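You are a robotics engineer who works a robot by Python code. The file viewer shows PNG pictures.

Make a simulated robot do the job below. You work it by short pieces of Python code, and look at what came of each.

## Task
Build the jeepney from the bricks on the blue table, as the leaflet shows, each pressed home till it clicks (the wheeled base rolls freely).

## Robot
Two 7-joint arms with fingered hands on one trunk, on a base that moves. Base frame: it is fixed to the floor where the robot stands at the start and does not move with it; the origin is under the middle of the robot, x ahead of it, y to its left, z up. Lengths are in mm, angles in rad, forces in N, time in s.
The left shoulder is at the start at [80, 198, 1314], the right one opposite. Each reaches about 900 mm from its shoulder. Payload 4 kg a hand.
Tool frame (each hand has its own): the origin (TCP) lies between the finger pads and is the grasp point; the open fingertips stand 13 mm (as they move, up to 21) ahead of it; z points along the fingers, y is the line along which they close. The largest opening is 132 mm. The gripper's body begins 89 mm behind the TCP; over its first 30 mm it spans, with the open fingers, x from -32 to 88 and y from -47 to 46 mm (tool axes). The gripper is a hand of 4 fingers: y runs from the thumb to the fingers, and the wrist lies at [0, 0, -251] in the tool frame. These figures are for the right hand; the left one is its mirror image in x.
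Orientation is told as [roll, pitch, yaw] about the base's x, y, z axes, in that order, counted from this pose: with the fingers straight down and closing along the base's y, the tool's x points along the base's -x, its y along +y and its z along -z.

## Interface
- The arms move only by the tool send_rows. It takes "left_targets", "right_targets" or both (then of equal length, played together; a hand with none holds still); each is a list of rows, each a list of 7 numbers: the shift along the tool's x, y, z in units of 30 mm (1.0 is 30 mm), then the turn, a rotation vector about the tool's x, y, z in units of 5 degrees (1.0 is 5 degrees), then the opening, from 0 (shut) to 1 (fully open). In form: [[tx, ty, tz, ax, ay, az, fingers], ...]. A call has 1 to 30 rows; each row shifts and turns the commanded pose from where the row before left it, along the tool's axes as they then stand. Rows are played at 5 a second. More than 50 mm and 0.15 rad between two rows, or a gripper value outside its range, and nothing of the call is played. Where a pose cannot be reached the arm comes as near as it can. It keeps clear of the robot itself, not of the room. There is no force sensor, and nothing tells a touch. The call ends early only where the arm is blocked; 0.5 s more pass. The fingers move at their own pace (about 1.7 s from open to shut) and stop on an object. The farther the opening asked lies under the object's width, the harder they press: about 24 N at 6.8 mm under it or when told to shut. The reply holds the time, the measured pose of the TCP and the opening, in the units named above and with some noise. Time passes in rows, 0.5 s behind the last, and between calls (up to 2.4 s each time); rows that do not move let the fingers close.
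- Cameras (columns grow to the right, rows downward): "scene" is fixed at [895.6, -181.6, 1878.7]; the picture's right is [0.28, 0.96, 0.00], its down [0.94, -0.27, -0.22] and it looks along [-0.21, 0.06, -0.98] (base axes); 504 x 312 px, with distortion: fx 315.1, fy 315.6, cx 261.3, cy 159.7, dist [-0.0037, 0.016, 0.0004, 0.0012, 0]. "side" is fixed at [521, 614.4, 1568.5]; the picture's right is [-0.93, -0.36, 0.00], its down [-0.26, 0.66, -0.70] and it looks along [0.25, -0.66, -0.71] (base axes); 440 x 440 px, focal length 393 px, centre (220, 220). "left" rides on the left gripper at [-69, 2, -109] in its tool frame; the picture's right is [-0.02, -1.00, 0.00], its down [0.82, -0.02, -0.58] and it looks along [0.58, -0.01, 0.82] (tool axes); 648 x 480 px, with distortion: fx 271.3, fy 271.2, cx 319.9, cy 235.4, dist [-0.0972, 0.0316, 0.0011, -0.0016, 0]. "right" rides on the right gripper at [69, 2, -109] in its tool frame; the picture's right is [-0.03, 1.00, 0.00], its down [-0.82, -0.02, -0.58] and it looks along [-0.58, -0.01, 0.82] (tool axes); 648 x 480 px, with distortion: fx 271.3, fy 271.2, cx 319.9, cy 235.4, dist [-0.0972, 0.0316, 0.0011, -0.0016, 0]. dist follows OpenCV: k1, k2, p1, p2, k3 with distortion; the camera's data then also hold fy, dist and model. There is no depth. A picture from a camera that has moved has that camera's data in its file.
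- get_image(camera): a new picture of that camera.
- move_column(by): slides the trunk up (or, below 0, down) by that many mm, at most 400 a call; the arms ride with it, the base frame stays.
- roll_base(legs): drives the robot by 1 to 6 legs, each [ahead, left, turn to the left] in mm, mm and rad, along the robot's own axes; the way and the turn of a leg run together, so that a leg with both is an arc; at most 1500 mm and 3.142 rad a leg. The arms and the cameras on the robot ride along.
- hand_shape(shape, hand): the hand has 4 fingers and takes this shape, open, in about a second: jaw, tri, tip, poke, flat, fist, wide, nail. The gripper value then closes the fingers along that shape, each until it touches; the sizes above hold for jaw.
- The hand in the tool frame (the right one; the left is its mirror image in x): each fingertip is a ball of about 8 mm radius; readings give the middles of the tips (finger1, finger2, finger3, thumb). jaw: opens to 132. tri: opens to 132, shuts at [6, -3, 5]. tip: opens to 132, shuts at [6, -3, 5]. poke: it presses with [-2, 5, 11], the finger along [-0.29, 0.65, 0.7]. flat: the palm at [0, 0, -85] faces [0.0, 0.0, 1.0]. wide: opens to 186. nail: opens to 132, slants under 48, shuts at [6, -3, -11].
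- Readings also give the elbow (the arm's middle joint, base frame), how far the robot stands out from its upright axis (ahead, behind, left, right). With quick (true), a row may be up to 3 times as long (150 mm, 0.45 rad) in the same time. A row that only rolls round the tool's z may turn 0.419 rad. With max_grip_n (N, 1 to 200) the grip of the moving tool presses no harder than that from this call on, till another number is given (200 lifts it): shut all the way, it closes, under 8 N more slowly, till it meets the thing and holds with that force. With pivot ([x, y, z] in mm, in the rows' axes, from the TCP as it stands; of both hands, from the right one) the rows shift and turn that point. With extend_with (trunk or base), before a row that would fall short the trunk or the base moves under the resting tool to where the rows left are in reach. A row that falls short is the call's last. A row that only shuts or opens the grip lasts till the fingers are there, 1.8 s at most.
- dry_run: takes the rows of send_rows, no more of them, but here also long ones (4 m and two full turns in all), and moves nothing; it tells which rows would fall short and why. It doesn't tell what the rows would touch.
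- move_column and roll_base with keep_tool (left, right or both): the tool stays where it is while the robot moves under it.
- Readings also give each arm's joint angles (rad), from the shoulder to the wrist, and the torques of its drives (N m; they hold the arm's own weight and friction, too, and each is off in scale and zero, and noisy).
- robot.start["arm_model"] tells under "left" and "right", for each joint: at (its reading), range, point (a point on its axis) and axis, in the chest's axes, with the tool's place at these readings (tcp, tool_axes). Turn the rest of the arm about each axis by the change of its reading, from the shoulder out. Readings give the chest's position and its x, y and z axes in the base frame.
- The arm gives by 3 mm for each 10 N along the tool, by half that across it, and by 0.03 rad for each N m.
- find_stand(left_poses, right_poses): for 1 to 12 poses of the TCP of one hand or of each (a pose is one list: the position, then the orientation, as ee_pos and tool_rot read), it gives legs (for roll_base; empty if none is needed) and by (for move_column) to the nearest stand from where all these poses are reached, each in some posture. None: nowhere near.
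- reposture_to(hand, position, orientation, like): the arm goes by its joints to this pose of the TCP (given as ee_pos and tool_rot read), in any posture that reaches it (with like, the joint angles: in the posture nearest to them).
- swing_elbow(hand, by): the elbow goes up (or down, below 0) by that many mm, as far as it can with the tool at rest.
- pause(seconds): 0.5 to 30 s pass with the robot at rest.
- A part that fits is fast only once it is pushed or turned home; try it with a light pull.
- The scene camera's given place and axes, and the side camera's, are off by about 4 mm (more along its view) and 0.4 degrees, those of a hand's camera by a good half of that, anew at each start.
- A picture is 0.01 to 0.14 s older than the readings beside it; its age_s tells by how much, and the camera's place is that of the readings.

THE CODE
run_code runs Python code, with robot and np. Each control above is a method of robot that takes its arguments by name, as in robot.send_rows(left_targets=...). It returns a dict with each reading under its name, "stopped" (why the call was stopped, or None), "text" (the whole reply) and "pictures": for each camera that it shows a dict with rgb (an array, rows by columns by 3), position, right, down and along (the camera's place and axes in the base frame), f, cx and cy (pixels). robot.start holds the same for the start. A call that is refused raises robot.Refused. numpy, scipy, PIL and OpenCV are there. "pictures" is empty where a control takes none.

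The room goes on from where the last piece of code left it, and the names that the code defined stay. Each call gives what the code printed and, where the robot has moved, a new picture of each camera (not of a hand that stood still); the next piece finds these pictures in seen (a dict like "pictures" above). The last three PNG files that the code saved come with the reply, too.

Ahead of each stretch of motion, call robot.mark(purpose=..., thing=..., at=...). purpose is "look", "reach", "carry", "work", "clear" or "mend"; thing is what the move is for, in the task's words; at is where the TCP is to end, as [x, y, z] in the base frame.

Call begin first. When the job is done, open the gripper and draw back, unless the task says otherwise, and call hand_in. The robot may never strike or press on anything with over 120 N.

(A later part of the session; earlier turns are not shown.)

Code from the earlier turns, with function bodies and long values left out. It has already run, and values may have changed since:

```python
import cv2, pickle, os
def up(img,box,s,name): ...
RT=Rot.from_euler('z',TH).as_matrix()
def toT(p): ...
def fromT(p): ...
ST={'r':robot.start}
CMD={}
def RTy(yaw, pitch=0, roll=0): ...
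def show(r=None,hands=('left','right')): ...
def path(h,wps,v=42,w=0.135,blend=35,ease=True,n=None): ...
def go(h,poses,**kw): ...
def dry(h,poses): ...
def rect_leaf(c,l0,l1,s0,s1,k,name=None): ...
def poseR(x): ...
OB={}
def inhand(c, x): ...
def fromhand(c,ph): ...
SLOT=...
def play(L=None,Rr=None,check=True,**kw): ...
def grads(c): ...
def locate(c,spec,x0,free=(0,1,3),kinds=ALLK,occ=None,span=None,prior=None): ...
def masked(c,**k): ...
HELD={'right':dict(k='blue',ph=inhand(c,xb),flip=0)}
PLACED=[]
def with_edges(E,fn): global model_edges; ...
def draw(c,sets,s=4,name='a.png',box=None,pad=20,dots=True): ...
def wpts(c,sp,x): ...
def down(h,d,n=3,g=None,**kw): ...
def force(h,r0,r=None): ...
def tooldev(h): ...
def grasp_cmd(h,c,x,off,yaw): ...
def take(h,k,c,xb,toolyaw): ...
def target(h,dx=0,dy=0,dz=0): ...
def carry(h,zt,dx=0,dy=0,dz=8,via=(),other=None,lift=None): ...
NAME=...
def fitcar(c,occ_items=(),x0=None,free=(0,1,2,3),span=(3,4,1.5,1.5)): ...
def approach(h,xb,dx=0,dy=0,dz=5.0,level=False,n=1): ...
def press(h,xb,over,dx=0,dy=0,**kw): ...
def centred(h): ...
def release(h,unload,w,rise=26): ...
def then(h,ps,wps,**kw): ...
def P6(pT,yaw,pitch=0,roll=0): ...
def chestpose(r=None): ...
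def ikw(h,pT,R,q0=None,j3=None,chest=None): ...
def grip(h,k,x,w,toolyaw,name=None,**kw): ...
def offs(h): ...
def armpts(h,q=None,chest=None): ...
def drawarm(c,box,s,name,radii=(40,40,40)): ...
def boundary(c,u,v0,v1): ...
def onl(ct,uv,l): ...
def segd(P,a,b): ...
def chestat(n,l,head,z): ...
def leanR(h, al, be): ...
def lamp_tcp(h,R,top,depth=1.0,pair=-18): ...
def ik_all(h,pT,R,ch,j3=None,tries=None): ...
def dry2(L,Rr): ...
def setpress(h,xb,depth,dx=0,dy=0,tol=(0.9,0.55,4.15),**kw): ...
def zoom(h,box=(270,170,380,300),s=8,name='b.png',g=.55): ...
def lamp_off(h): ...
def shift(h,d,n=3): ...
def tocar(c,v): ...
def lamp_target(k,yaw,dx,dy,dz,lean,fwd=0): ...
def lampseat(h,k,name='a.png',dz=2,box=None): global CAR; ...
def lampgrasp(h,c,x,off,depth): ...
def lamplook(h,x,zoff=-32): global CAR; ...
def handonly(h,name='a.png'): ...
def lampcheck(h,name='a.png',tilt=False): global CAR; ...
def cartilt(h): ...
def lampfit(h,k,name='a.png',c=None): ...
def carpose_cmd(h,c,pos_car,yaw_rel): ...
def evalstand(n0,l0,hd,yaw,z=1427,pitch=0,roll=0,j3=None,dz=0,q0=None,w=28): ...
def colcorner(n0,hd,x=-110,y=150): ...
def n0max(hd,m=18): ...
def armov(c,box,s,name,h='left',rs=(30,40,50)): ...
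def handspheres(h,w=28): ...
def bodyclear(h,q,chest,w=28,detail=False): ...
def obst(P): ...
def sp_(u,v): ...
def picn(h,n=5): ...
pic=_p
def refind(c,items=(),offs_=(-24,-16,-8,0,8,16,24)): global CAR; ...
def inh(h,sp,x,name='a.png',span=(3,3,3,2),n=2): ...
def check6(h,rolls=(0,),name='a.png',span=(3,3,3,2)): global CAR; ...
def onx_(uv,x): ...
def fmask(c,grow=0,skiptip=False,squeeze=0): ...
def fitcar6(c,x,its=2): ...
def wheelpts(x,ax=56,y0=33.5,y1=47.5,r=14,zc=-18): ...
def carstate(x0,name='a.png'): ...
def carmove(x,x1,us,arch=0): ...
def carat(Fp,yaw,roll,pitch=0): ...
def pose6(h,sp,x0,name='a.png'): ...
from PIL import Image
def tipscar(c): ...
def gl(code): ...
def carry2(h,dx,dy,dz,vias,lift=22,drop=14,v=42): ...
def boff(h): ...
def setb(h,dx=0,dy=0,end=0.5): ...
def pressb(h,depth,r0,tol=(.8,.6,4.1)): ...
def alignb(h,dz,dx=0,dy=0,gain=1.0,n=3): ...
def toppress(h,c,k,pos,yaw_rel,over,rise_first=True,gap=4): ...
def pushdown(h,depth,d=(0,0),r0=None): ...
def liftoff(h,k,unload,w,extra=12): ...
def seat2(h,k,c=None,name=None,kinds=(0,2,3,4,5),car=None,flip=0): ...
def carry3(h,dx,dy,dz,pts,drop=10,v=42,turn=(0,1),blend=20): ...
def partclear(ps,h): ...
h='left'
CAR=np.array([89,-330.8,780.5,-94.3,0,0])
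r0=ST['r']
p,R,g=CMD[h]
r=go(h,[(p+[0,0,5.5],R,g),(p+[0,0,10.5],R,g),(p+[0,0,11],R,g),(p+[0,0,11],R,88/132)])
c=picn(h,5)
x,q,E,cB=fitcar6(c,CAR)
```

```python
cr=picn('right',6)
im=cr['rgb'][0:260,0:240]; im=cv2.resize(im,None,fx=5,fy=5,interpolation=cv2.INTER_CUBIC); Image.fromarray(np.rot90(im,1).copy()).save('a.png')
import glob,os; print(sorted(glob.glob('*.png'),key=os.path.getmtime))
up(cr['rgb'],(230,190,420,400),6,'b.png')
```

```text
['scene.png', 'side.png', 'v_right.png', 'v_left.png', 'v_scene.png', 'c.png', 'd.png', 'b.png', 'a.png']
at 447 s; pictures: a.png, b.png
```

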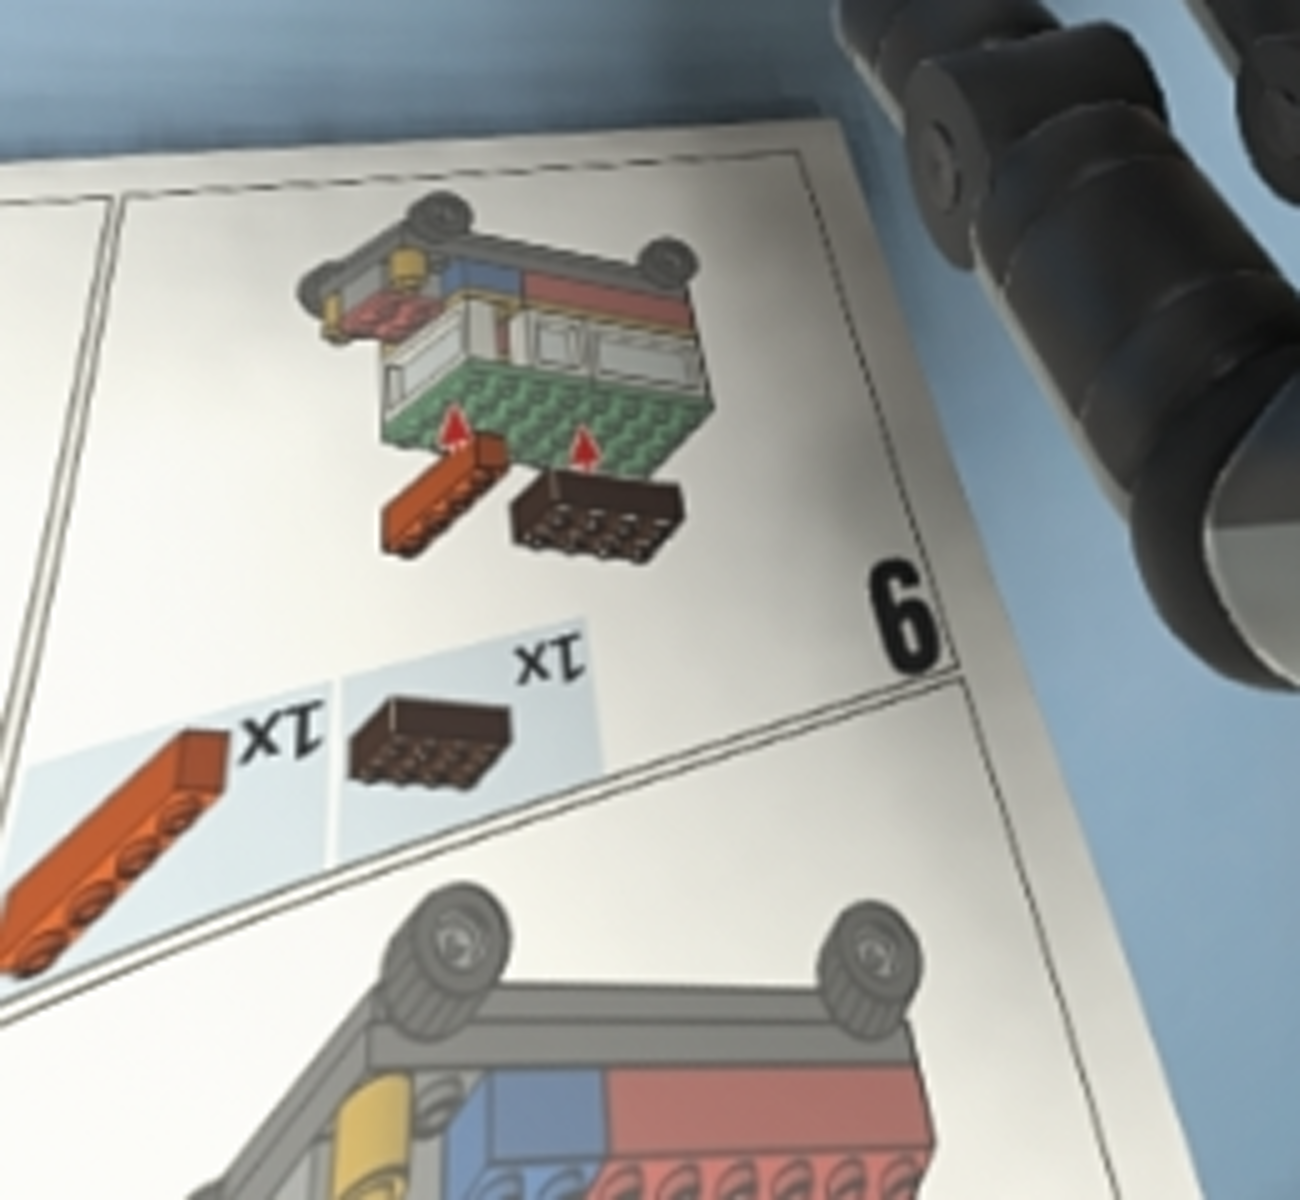

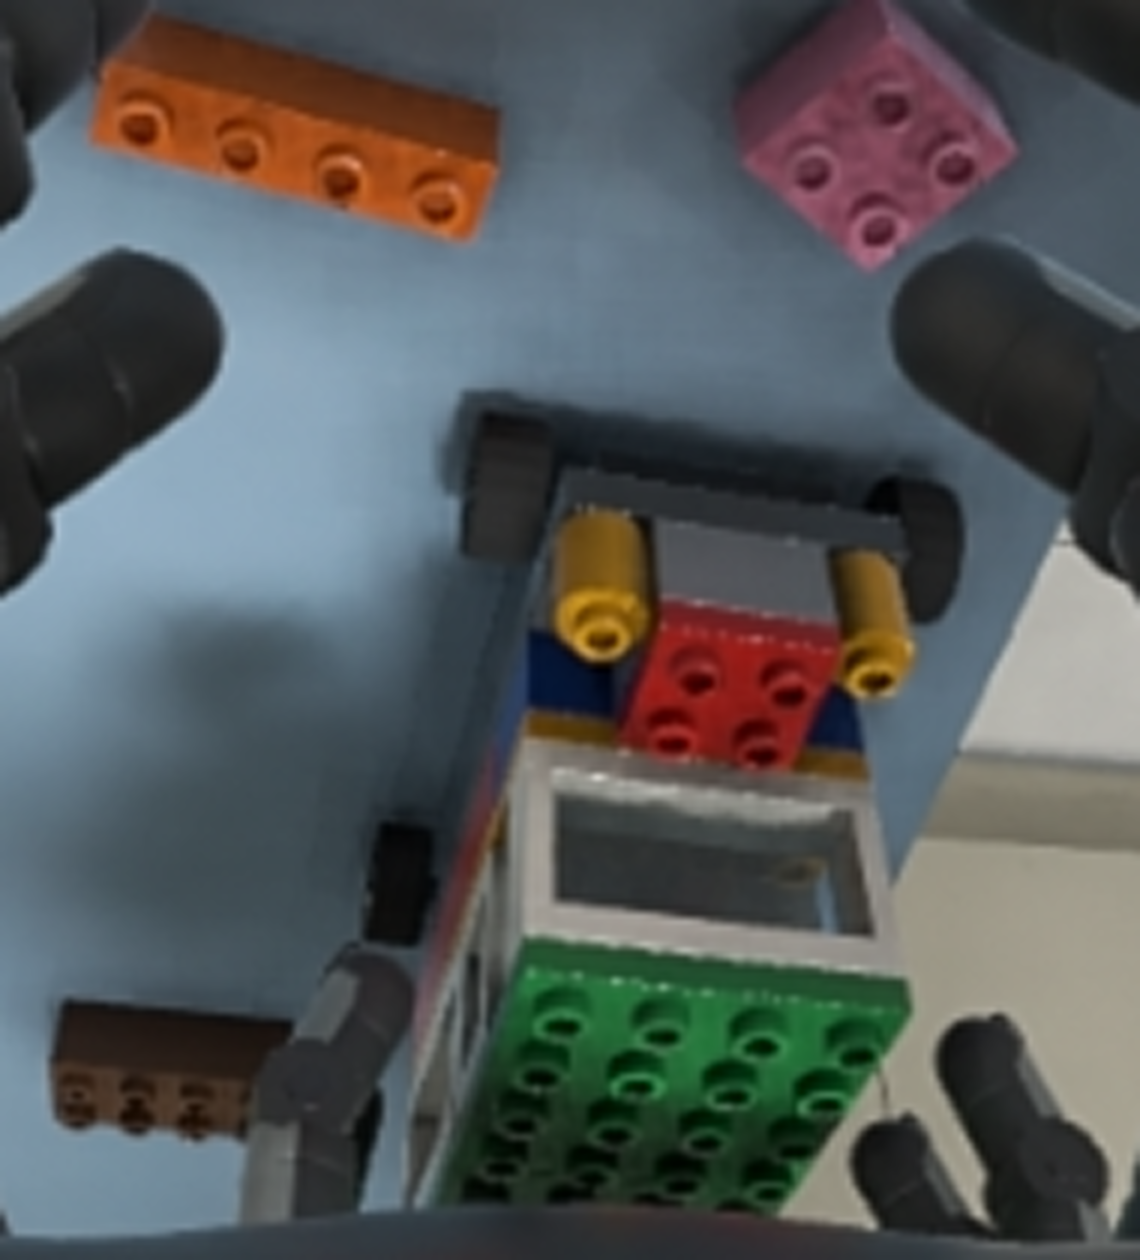

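```python
im=rect_leaf(cr,-540,-650,0,85,12,'a.png'); print(im.shape)
```

```text
(1020, 1320, 3)
at 447 s; pictures: a.png
```

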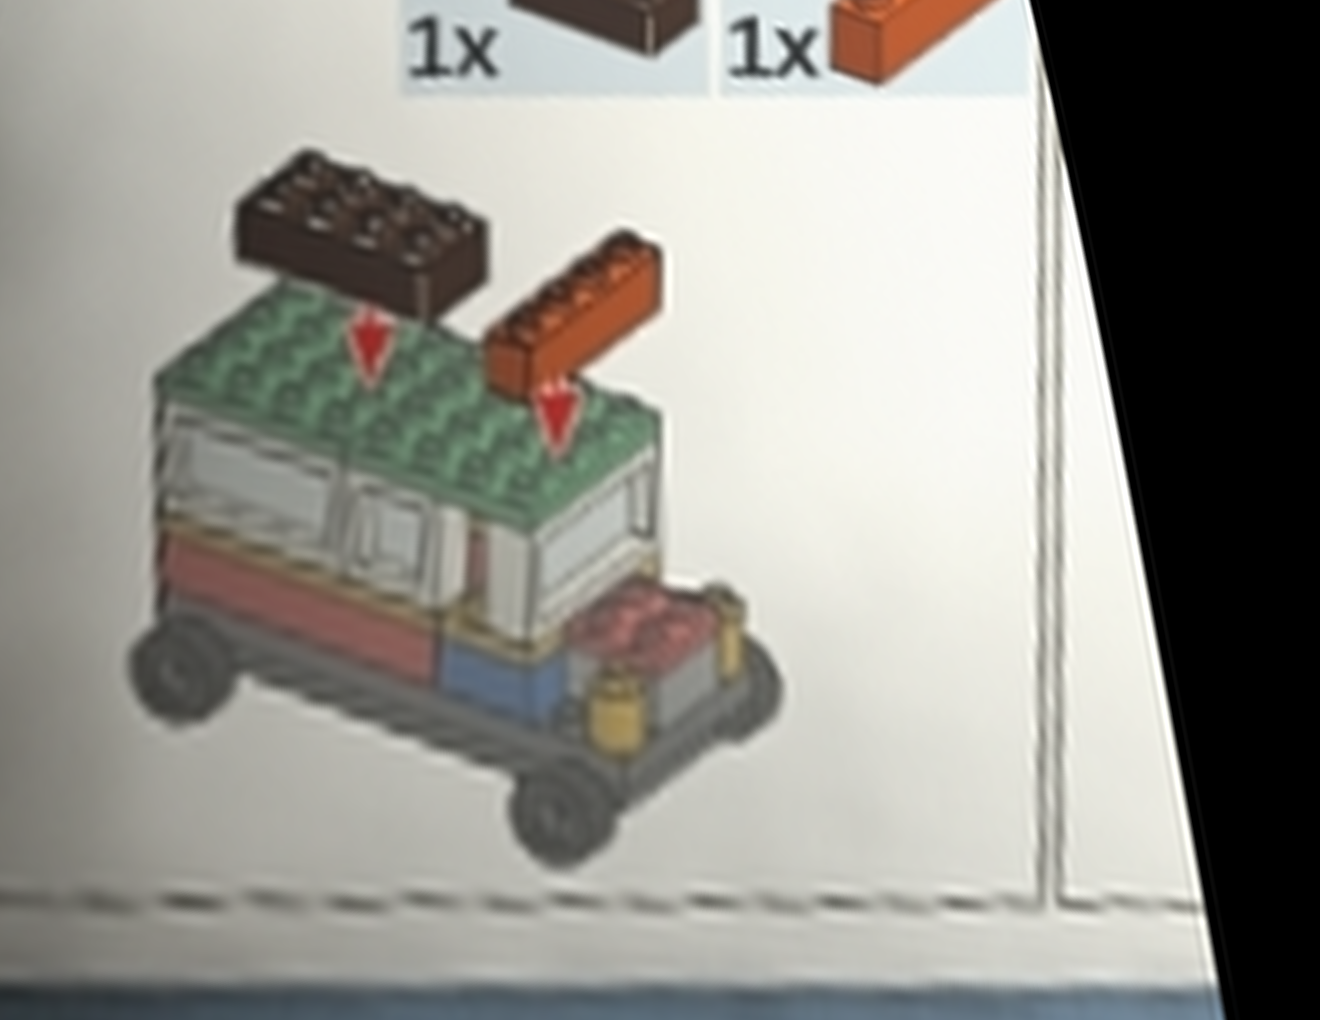

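```python
B=SLOT['brown'][0]; O=SLOT['orange'][0]
xo,q=locate(masked(cr),O,OB['orange'][1],free=(0,1,3),span=(5,5,0,3)); print('orange',xo,q)
xbn=OB['brown'][1].copy(); xbn[3]+=180
robot.mark(purpose='reach',thing=NAME['brown'],at=fromT(xbn[:3]+[0,0,30]).tolist())
r=robot.hand_shape(shape='jaw',hand='left'); ST['r']=r; CMD['left'][2]=1
a=toT(CMD['left'][0])
L=path('left',[(fromT([a[0]+3,a[1]+3,888]),None,1),(fromT([150,-235,880]),RTy(140),80/132),(fromT([xbn[0]-2,xbn[1]-4,830]),RTy(xbn[3]),52/132),(fromT(xbn[:3]+[0,0,30]),RTy(xbn[3]),48/132)],blend=22)
Rr=path('right',[(fromT([160,-495,835]),RTy(xo[3]+12),36/132),(fromT(xo[:3]+[0,0,28]),RTy(xo[3]),32/132)],blend=25)
print(len(L),len(Rr),[toT(q[0]).round().tolist()+[round(q[2]*132)] for q in L]); t=dry2(L,Rr); print(t[:300])
if 'fall short' not in t:
    r=play(L+[L[-1]],Rr+[Rr[-1]],max_grip_n=200); show()
    cl=picn('left',2); xbn,q=locate(masked(cl),B,xbn,free=(0,1,2,3),span=(5,5,2,3)); print(xbn,q,inhand(cl,xbn)[0]); draw(masked(cl),[wpts(cl,B,xbn)],s=5,pad=40,name='a.png')
    cr=picn('right',2); xo,q=locate(masked(cr),O,xo,free=(0,1,2,3),span=(5,5,2,3)); print(xo,q,inhand(cr,xo)[0]); draw(masked(cr),[wpts(cr,O,xo)],s=5,pad=40,name='b.png')
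```

```text
orange [ 168.72 -481.96  768.03   -9.52    0.      0.  ] (218, 264, 0.2)
16 16 [[93.0, -345.0, 873.0, 132], [99.0, -335.0, 887.0, 128], [106.0, -320.0, 886.0, 121], [114.0, -305.0, 885.0, 114], [121.0, -291.0, 884.0, 107], [129.0, -276.0, 883.0, 99], [137.0, -261.0, 882.0, 92], [144.0, -246.0, 881.0, 85], [151.0, -233.0, 877.0, 79], [158.0, -223.0, 869.0, 74], [164.0, -213.0, 859.0, 68], [171.0, -204.0, 850.0, 63], [177.0, -194.0, 841.0, 58], [183.0, -184.0, 831.0, 53], [186.0, -180.0, 810.0, 49], [186.0, -179.0, 798.0, 48]]
every row is in reach
t 451.5 stopped None
left T [ 185.6 -178.8  796.7] rpyT [  0.23   0.17 179.56] w 47.5 dev [-0.7 -0.3 -1.3] [-0.23 -0.17  0.04] q [-0.14, -0.342, 0.52, 1.798, 2.087, 2.59, 0.635]
right T [ 168.  -483.8  796.7] rpyT [ 0.   -0.06 -9.63] w 31.5 dev [-0.7 -1.8  0.7] [-0.01 -0.06 -0.11] q [-0.166, -0.374, 0.461, 1.899, 2.054, 2.628, 0.831]
[ 187.98 -177.68  767.2   179.38    0.      0.  ] (341, 392, 0.23) [ 1.23 -1.33 29.95]
[ 170.08 -482.81  768.39   -9.52    0.      0.  ] (213, 238, 0.25) [-1.93  2.1  28.98]
at 451 s; pictures: scene, right, left, side, a.png, b.png
```

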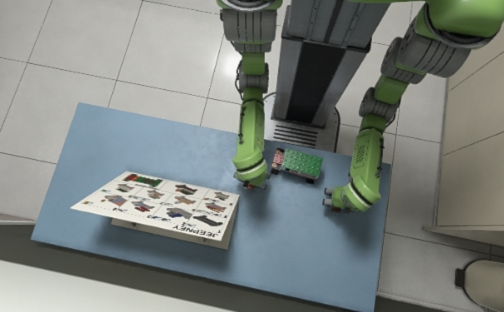

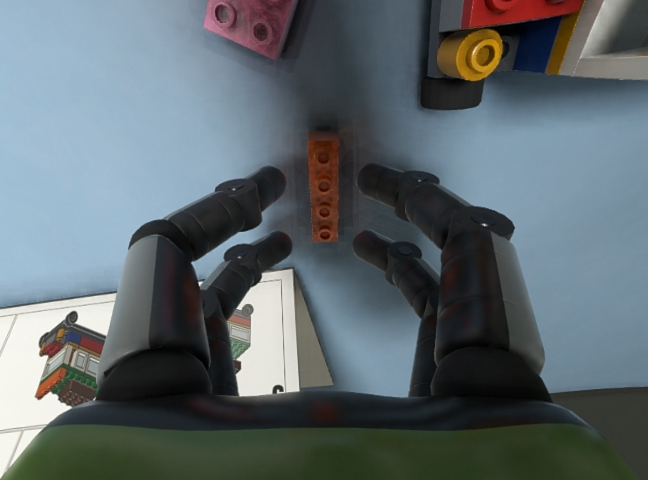

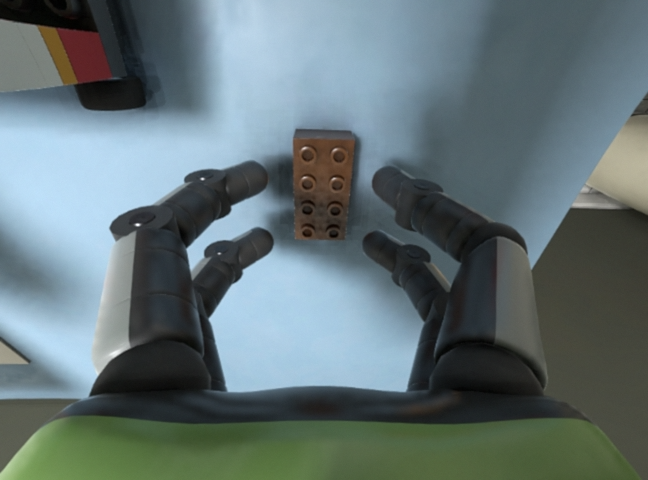

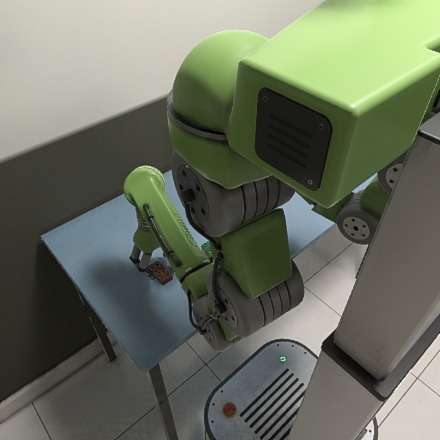

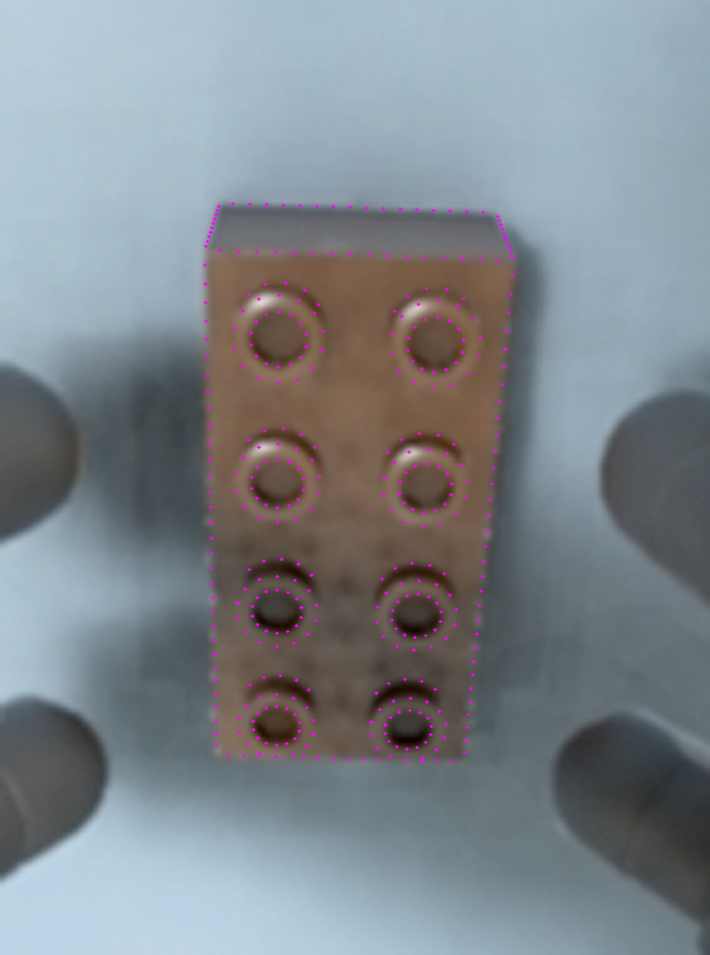

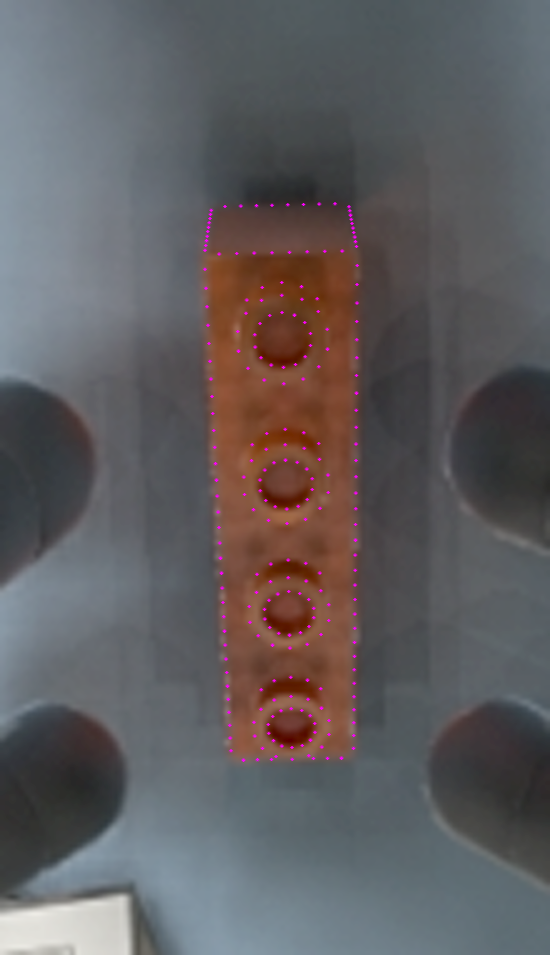

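```python
h='left'; p,R=grasp_cmd(h,cl,xbn,(0,0.2,4.3),xbn[3]); a=CMD[h][0]
robot.mark(purpose='reach',thing=NAME['brown'],at=p.tolist())
r=go(h,path(h,[(np.r_[p[:2],a[2]-8],R,46/132),(p,R,42/132)],n=5,blend=5))
c=pic(h); x1,q=locate(masked(c),B,xbn,free=(0,1,2,3),span=(3,3,2,2)); print(x1,q,inhand(c,x1)[0])
ph=inhand(c,x1)[0]
if abs(ph[0])<3 and abs(ph[1]-.2)<1.6 and abs(ph[2]-3.9)<1.1: xb=grip(h,'brown',x1,24,86,name='a.png')
```

```text
[ 186.84 -179.12  766.67  179.44    0.      0.  ] (348, 390, 0.26) [-0.21 -0.22  3.31]
w 28.4 [[-18.5, 21.8, 5.0], [18.8, 22.0, 3.9], [17.8, -20.0, 5.1], [-17.6, -19.6, 5.0]]
[ 186.94 -179.96  767.3   179.63    0.      0.  ] (350, 390, 0.31) [ 186.94 -179.94  767.3   179.78   -0.5     0.52] (347, 390, 0.26) in hand [-0.19  0.63  2.93]
flip (np.float64(0.04967091229360676), 180)
at 454 s; pictures: scene, left, side, a.png
```

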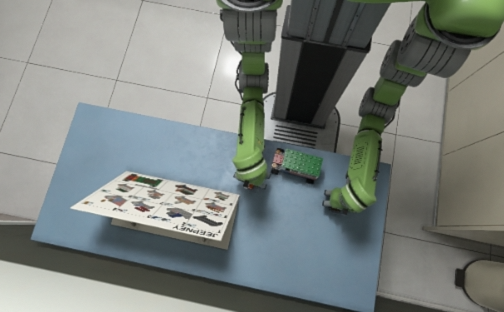

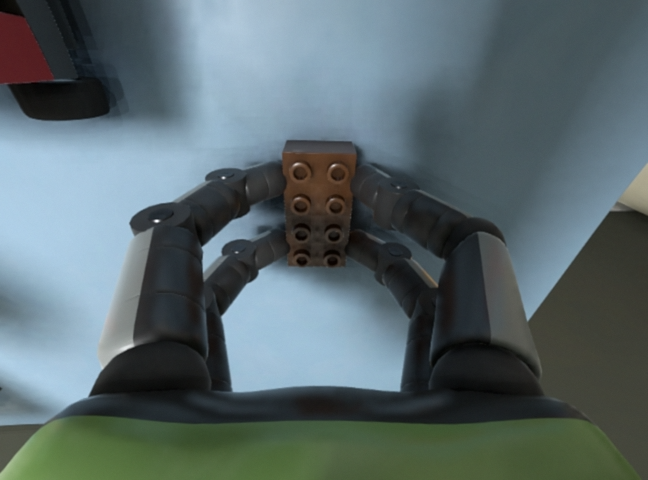

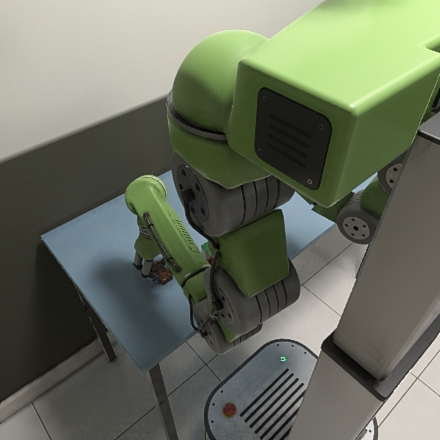

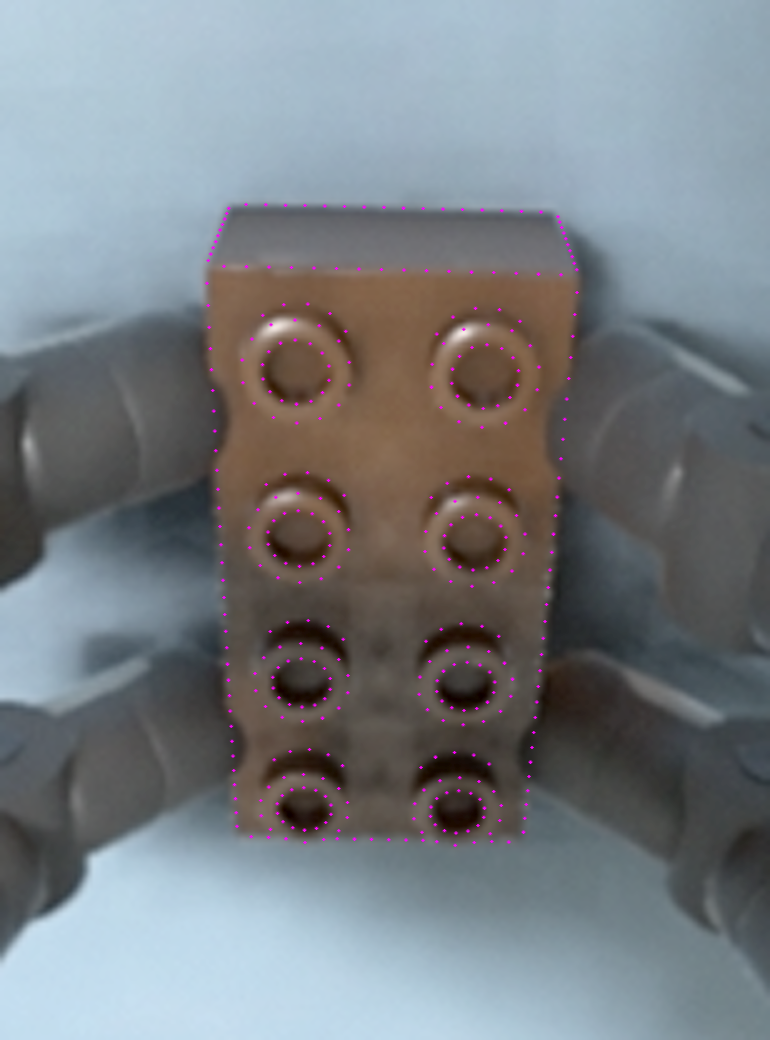

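```python
ps=carry3(h,0,0,9,[[184,-181,810],[160,-218,887]],drop=8,v=40,turn=(0,.92),blend=25)
print(partclear(ps,h)); t=dry(h,ps); print(t[:300])
if 'every' in t and all(z>78 or x1_<-84 or y0>36 for x0_,x1_,y0,y1,z in partclear(ps,h)):
    robot.mark(purpose='carry',thing=NAME['brown'],at=ps[-1][0].tolist())
    r=go(h,ps+[ps[-1]]); show(hands=[h])
    c=pic(h); refind(c,[(B,fromhand(c,HELD[h]['ph']))],offs_=(-8,0,8)); xb=check6(h)
```

```text
[(-190, -154, 52, 118, np.float64(-9.0)), (-183, -150, 49, 113, np.float64(15.0)), (-180, -139, 43, 111, np.float64(28.3)), (-177, -129, 38, 108, np.float64(41.7)), (-174, -119, 34, 105, np.float64(55.0)), (-170, -110, 30, 101, np.float64(68.3)), (-165, -100, 27, 96, np.float64(80.7)), (-154, -86, 20, 87, np.float64(84.9)), (-140, -70, 13, 76, np.float64(85.5)), (-126, -54, 6, 65, np.float64(86.1)), (-110, -39, -1, 52, np.float64(86.7)), (-94, -25, -6, 40, np.float64(87.3)), (-78, -11, -12, 27, np.float64(87.9)), (-66, -2, -16, 17, np.float64(88.3)), (-65, -1, -16, 16, np.float64(80.4))]
every row is in reach
left fingertips at the last pose, as now bent (base frame): [[725.0, 45.0, 876.0], [706.0, 15.0, 877.0], [742.0, -7.0, 876.0], [761.0, 23.0, 876.0]]
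t 457.4 stopped None
left T [  92.5 -313.4  880.9] rpyT [-0.4   0.06 86.23] w 28.5 dev [ 0.1  0.2 -1.9] [-0.2  -0.23  0.28] q [-0.714, -0.927, 1.417, 1.497, 2.056, 2.62, -0.449]
refind [(1.0, 0), (0.55, -8), (0.45, 8)] [  87.91 -345.65  781.02  -94.02]
part [  89.94 -313.86  880.44   86.15   -0.21    0.16] (315, 390, 0.33) in hand [-0.47  0.96  2.16] | car [  87.91 -345.63  781.02  -94.01] (596, 1002, 0.37)
BOTTOM OFF x 0.18 y -0.49 up 9.80 yaw 0.16 roll -0.2 pitch 0.2
at 457 s; pictures: scene, left, side, a.png
```

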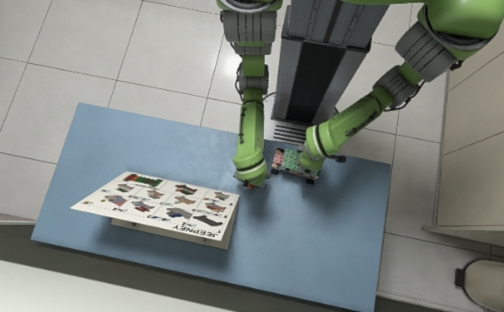

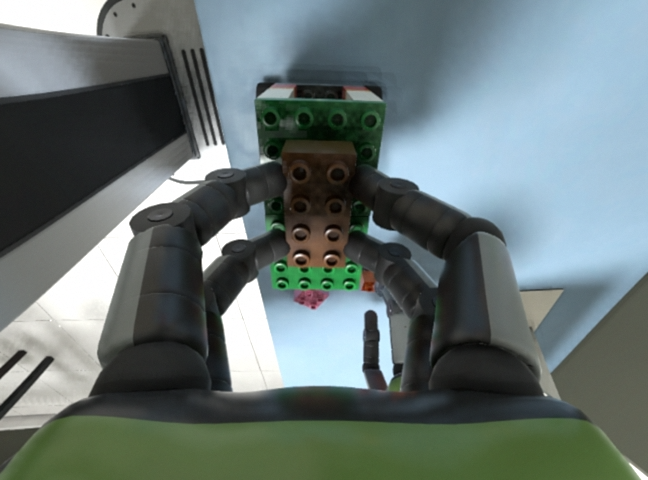

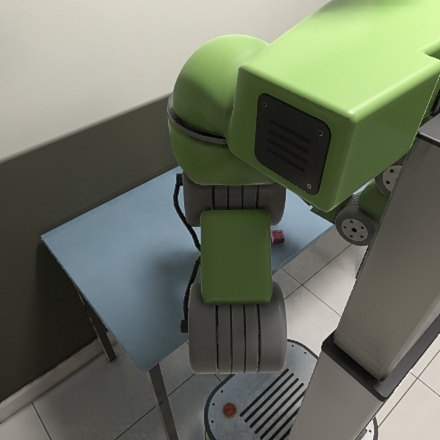

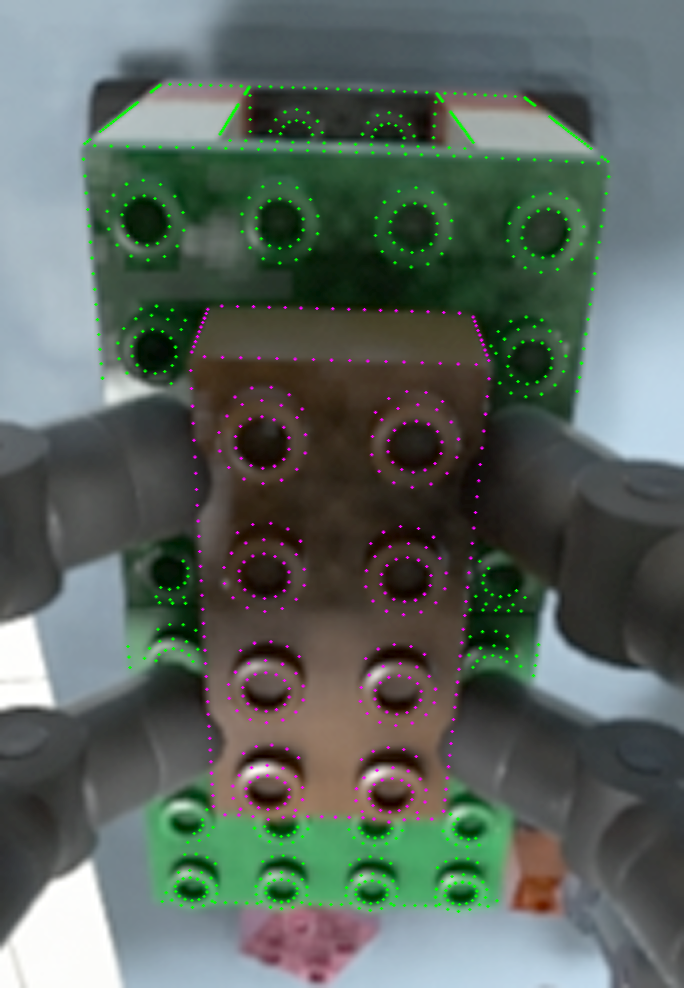

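```python
robot.mark(purpose='work',thing=NAME['brown'],at=(CMD[h][0]-[0,0,9.8]).tolist())
r=shift(h,[0,0.4,-4.2]); xb=check6(h,name=None); o=boff(h); r0=ST['r']
if abs(o[0])<1.2 and abs(o[1])<1.0:
    p,R,g=CMD[h]; q=p+RT@poseR(CAR)@[-o[0]*.6,-o[1]*.8,0]
    r=go(h,[(q-[0,0,d],R,g) for d in (0.7,(o[2]-1.2)*.65,o[2]-1.2)]); print('F',force(h,r0)); xb=check6(h); centred(h)
```

```text
part [  91.01 -313.63  874.     85.65   -0.16    0.15] (320, 390, 0.34) in hand [-0.38  0.94  2.3 ] | car [  88.91 -345.13  779.41  -94.03] (619, 1052, 0.4)
BOTTOM OFF x 0.39 y -0.35 up 4.96 yaw -0.32 roll -0.2 pitch 0.1
F 5.3
part [  91.71 -314.21  873.87   85.6    -0.43    0.16] (317, 390, 0.36) in hand [-0.37  0.9   2.03] | car [  89.23 -346.31  780.57  -94.2 ] (626, 1063, 0.41)
BOTTOM OFF x -0.15 y -0.01 up 3.70 yaw -0.20 roll -0.4 pitch 0.2
up if centred 3.36
at 459 s; pictures: scene, left, side, a.png
```

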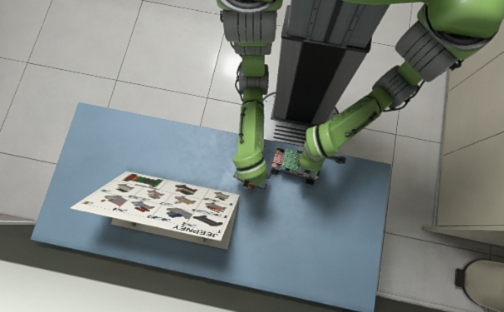

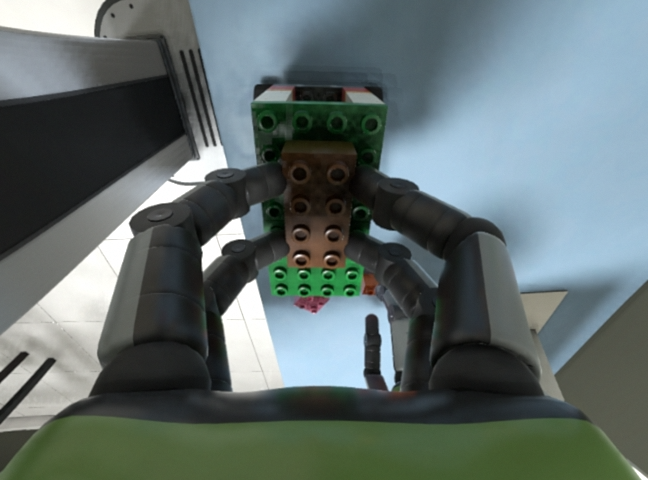

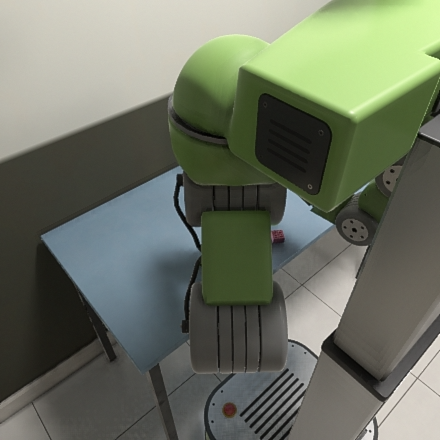

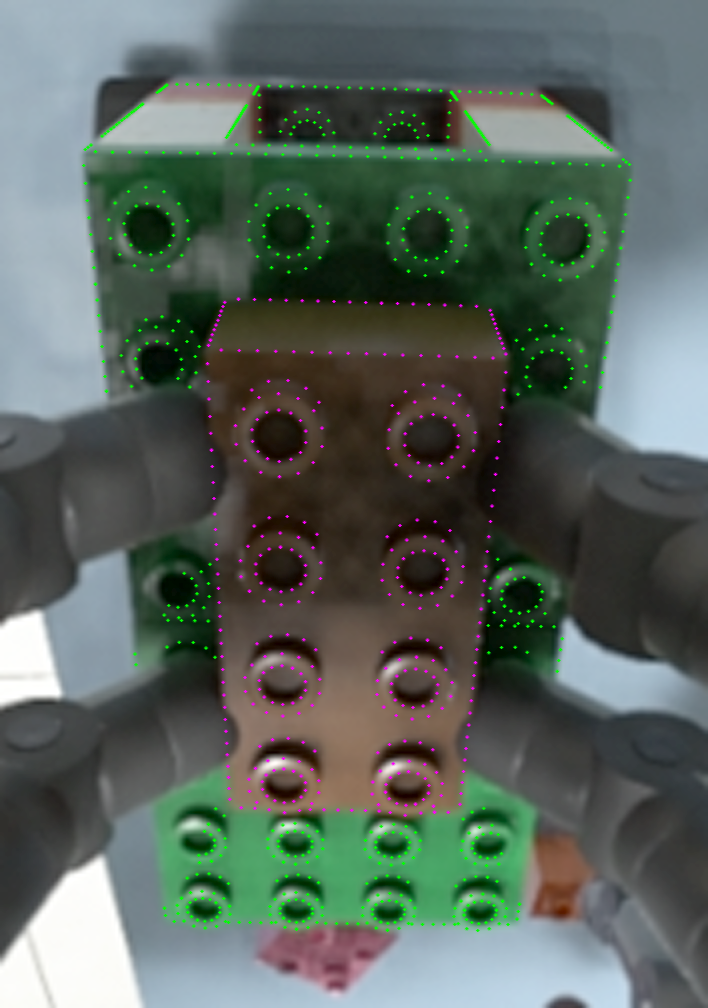

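```python
p,R,g=CMD[h]
r=go(h,[(p-[0,0,d],R,g) for d in (5,10,15,15)]); print('F',force(h,r0),r[h+'_fingertips']); xb=check6(h,span=(3,3,6,2)); centred(h); print(tipscar(HELD[h]['c']))
```

```text
F 30.7 [[-17.8, 21.4, 2.8], [17.9, 21.1, 3.2], [17.6, -18.9, 3.9], [-17.8, -19.2, 4.2]]
part [  90.57 -317.02  870.12   85.81   -0.09    0.25] (295, 390, 0.3) in hand [-0.05  1.21  0.43] | car [  88.26 -348.76  780.58  -94.04] (612, 1084, 0.42)
BOTTOM OFF x 0.21 y 0.06 up -0.07 yaw -0.15 roll -0.1 pitch 0.2
up if centred 0.12
[[-49.7, -20.0, 86.8], [-14.0, -19.9, 86.6], [-14.1, 20.1, 86.5], [-49.5, 20.6, 86.0]]
at 460 s; pictures: scene, left, side, a.png
```

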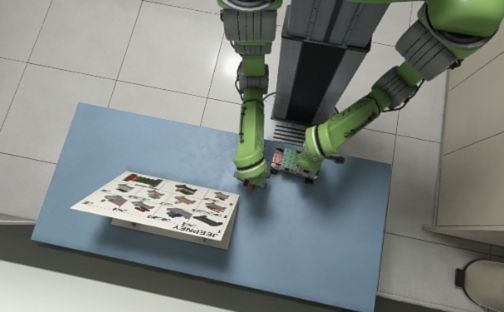

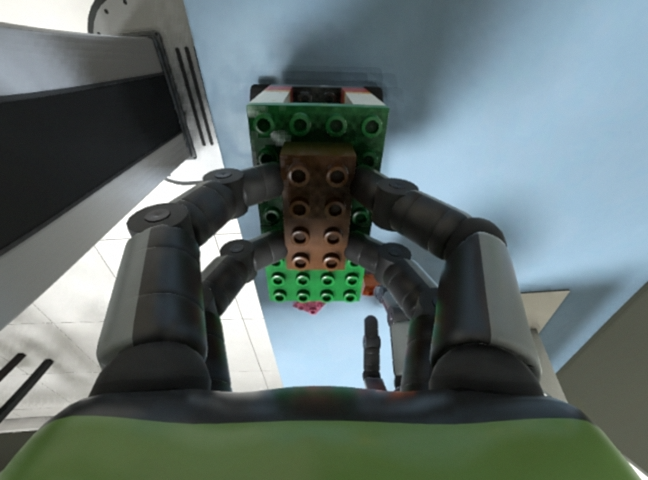

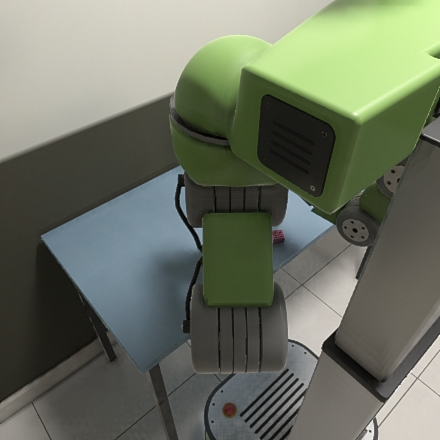

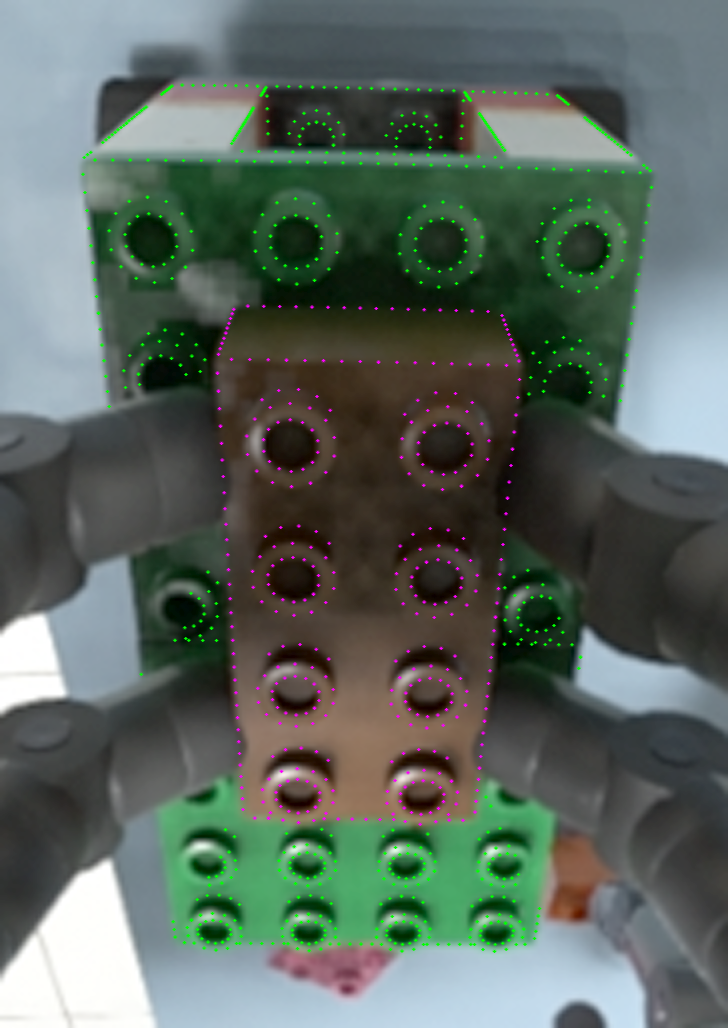

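```python
p,R,g=CMD[h]
robot.mark(purpose='clear',thing=NAME['brown'],at=(p+[0,0,12.5]).tolist())
r=go(h,[(p+[0,0,6.5],R,g),(p+[0,0,12.5],R,g),(p+[0,0,12.5],R,g),(p+[0,0,12.5],R,54/132)]); print('F',force(h,r0),r[h+'_gripper_width'],r[h+'_fingertips'])
PLACED.append('brown'); c=picn(h,5); refind(c,offs_=(-12,-6,0,6,12)); x,q,E,cB=fitcar6(c,CAR); print(x,q); seat2(h,'brown',c,name='a.png'); seat2(h,'greenF',c); seat2(h,'greenR',c); print(tipscar(c))
```

```text
F 0.5 52.9 [[-17.8, 34.1, 4.8], [17.2, 34.3, 5.4], [18.0, -34.7, 4.9], [-17.8, -34.6, 5.3]]
refind [(1.37, -6), (1.37, 0), (0.93, 6), (0.92, 12)] [  89.31 -344.69  780.19  -93.99]
[  89.27 -344.66  780.21  -93.99   -0.15    0.06] (1190, 1455, 0.37)
brown up 0.05 (res 0.32) | up 0.09 roll -0.06 pitch -0.04 (317/374 res 0.32) car [  89.38 -344.69  780.18  -93.95] (863, 1069, 0.38)
greenF up -0.11 (res 0.46) | up 0.28 roll 0.51 pitch -0.79 (368/646 res 0.49) car [  89.41 -344.71  780.28  -93.94] (817, 973, 0.32)
greenR up -0.10 (res 0.31) | up -0.20 roll -0.34 pitch 0.34 (351/647 res 0.31) car [  89.26 -344.71  780.57  -94.12] (836, 1014, 0.43)
[[-49.8, -33.8, 85.3], [-14.9, -34.1, 84.8], [-13.7, 34.9, 85.8], [-49.5, 34.9, 85.4]]
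at 462 s; pictures: scene, left, side, a.png
```

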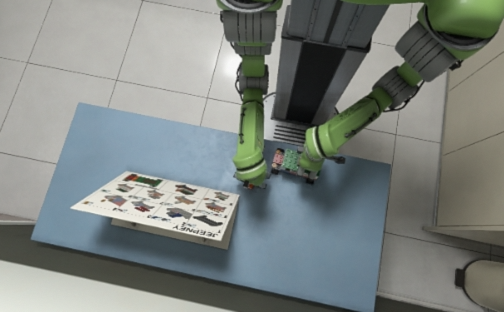

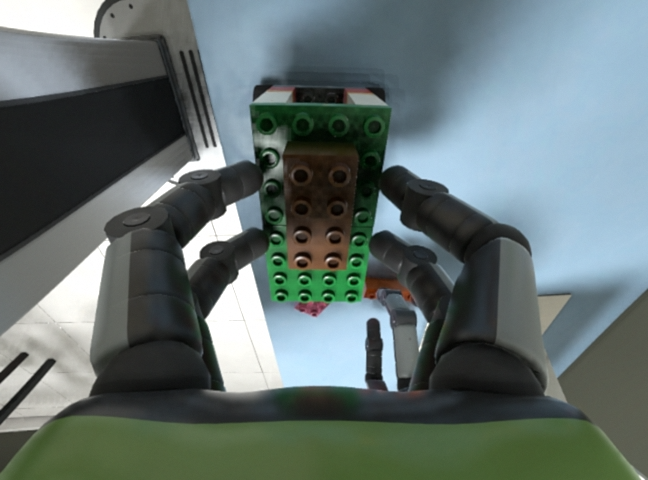

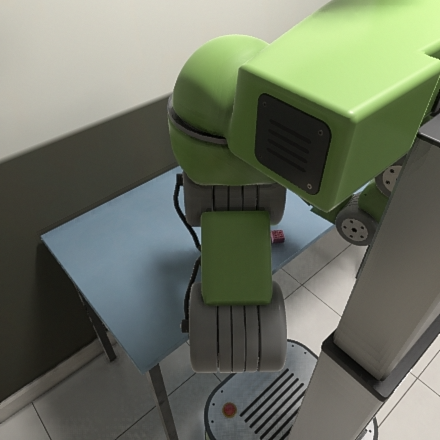

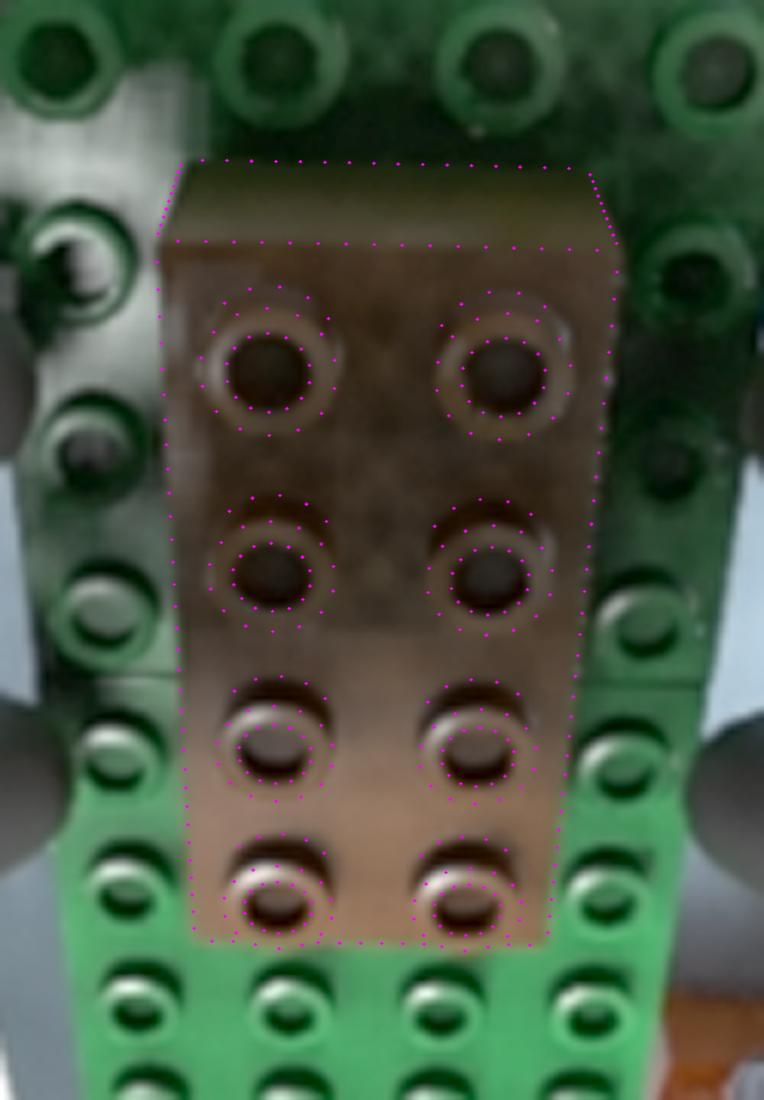

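```python
a=toT(CMD['left'][0])
L=path('left',[(fromT([a[0]+4,a[1]+4,903]),None,60/132),(fromT([205,-212,905]),RTy(55),1)],blend=20)
cr=picn('right',2); xo,q=locate(masked(cr),O,xo,free=(0,1,2,3),span=(3,3,2,2)); print(xo,q,inhand(cr,xo)[0])
p,R=grasp_cmd('right',cr,xo,(0,1.0,4.6),xo[3]); a=CMD['right'][0]
Rr=path('right',[(np.r_[p[:2],a[2]-8],R,30/132),(p,R,26/132)],n=5,blend=5)
t=dry2(L,Rr); print(t[:300])
if 'fall short' not in t:
    robot.mark(purpose='reach',thing=NAME['orange'],at=p.tolist())
    r=play(L,Rr); show(); h='right'
    c=pic(h); x1,q=locate(masked(c),O,xo,free=(0,1,2,3),span=(3,3,2,2)); print(x1,q,inhand(c,x1)[0])
    ph=inhand(c,x1)[0]
    if abs(ph[0])<3 and abs(ph[1]-1)<1.6 and abs(ph[2]-4.2)<1.1: xb=grip(h,'orange',x1,8,-4,name='a.png')
```

```text
[ 168.52 -482.57  768.79   -9.59    0.      0.  ] (206, 238, 0.25) [-2.23  2.37 29.69]
every row is in reach
t 464.3 stopped None
left T [ 203.4 -211.7  905.3] rpyT [-0.06 -0.06 55.23] w 112.8 dev [-1.6  0.3  0.3] [ 0.01 -0.08  0.23] q [-0.234, -0.745, 1.585, 1.157, 2.028, 2.656, -1.496]
right T [ 170.1 -482.7  771.9] rpyT [ 0.06 -0.06 -9.63] w 25.1 dev [-1.1 -1.7  1. ] [ 0.04 -0.13 -0.04] q [-0.166, -0.314, 0.337, 1.927, 2.122, 2.545, 0.897]
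[ 169.22 -482.67  768.1    -9.69    0.      0.  ] (221, 236, 0.3) [0.37 1.65 3.9 ]
w 12.1 [[17.5, 13.6, 3.8], [-17.1, 13.3, 4.0], [-17.8, -12.9, 3.9], [18.0, -12.3, 4.4]]
[ 168.95 -483.21  769.52  -11.85    0.      0.  ] (210, 236, 0.3) [ 169.1  -483.2   769.28  -11.77    0.99   -0.42] (210, 236, 0.27) in hand [0.46 1.07 2.61]
flip (np.float64(2.1828251831343835), 0)
at 466 s; pictures: scene, right, left, side, a.png
```

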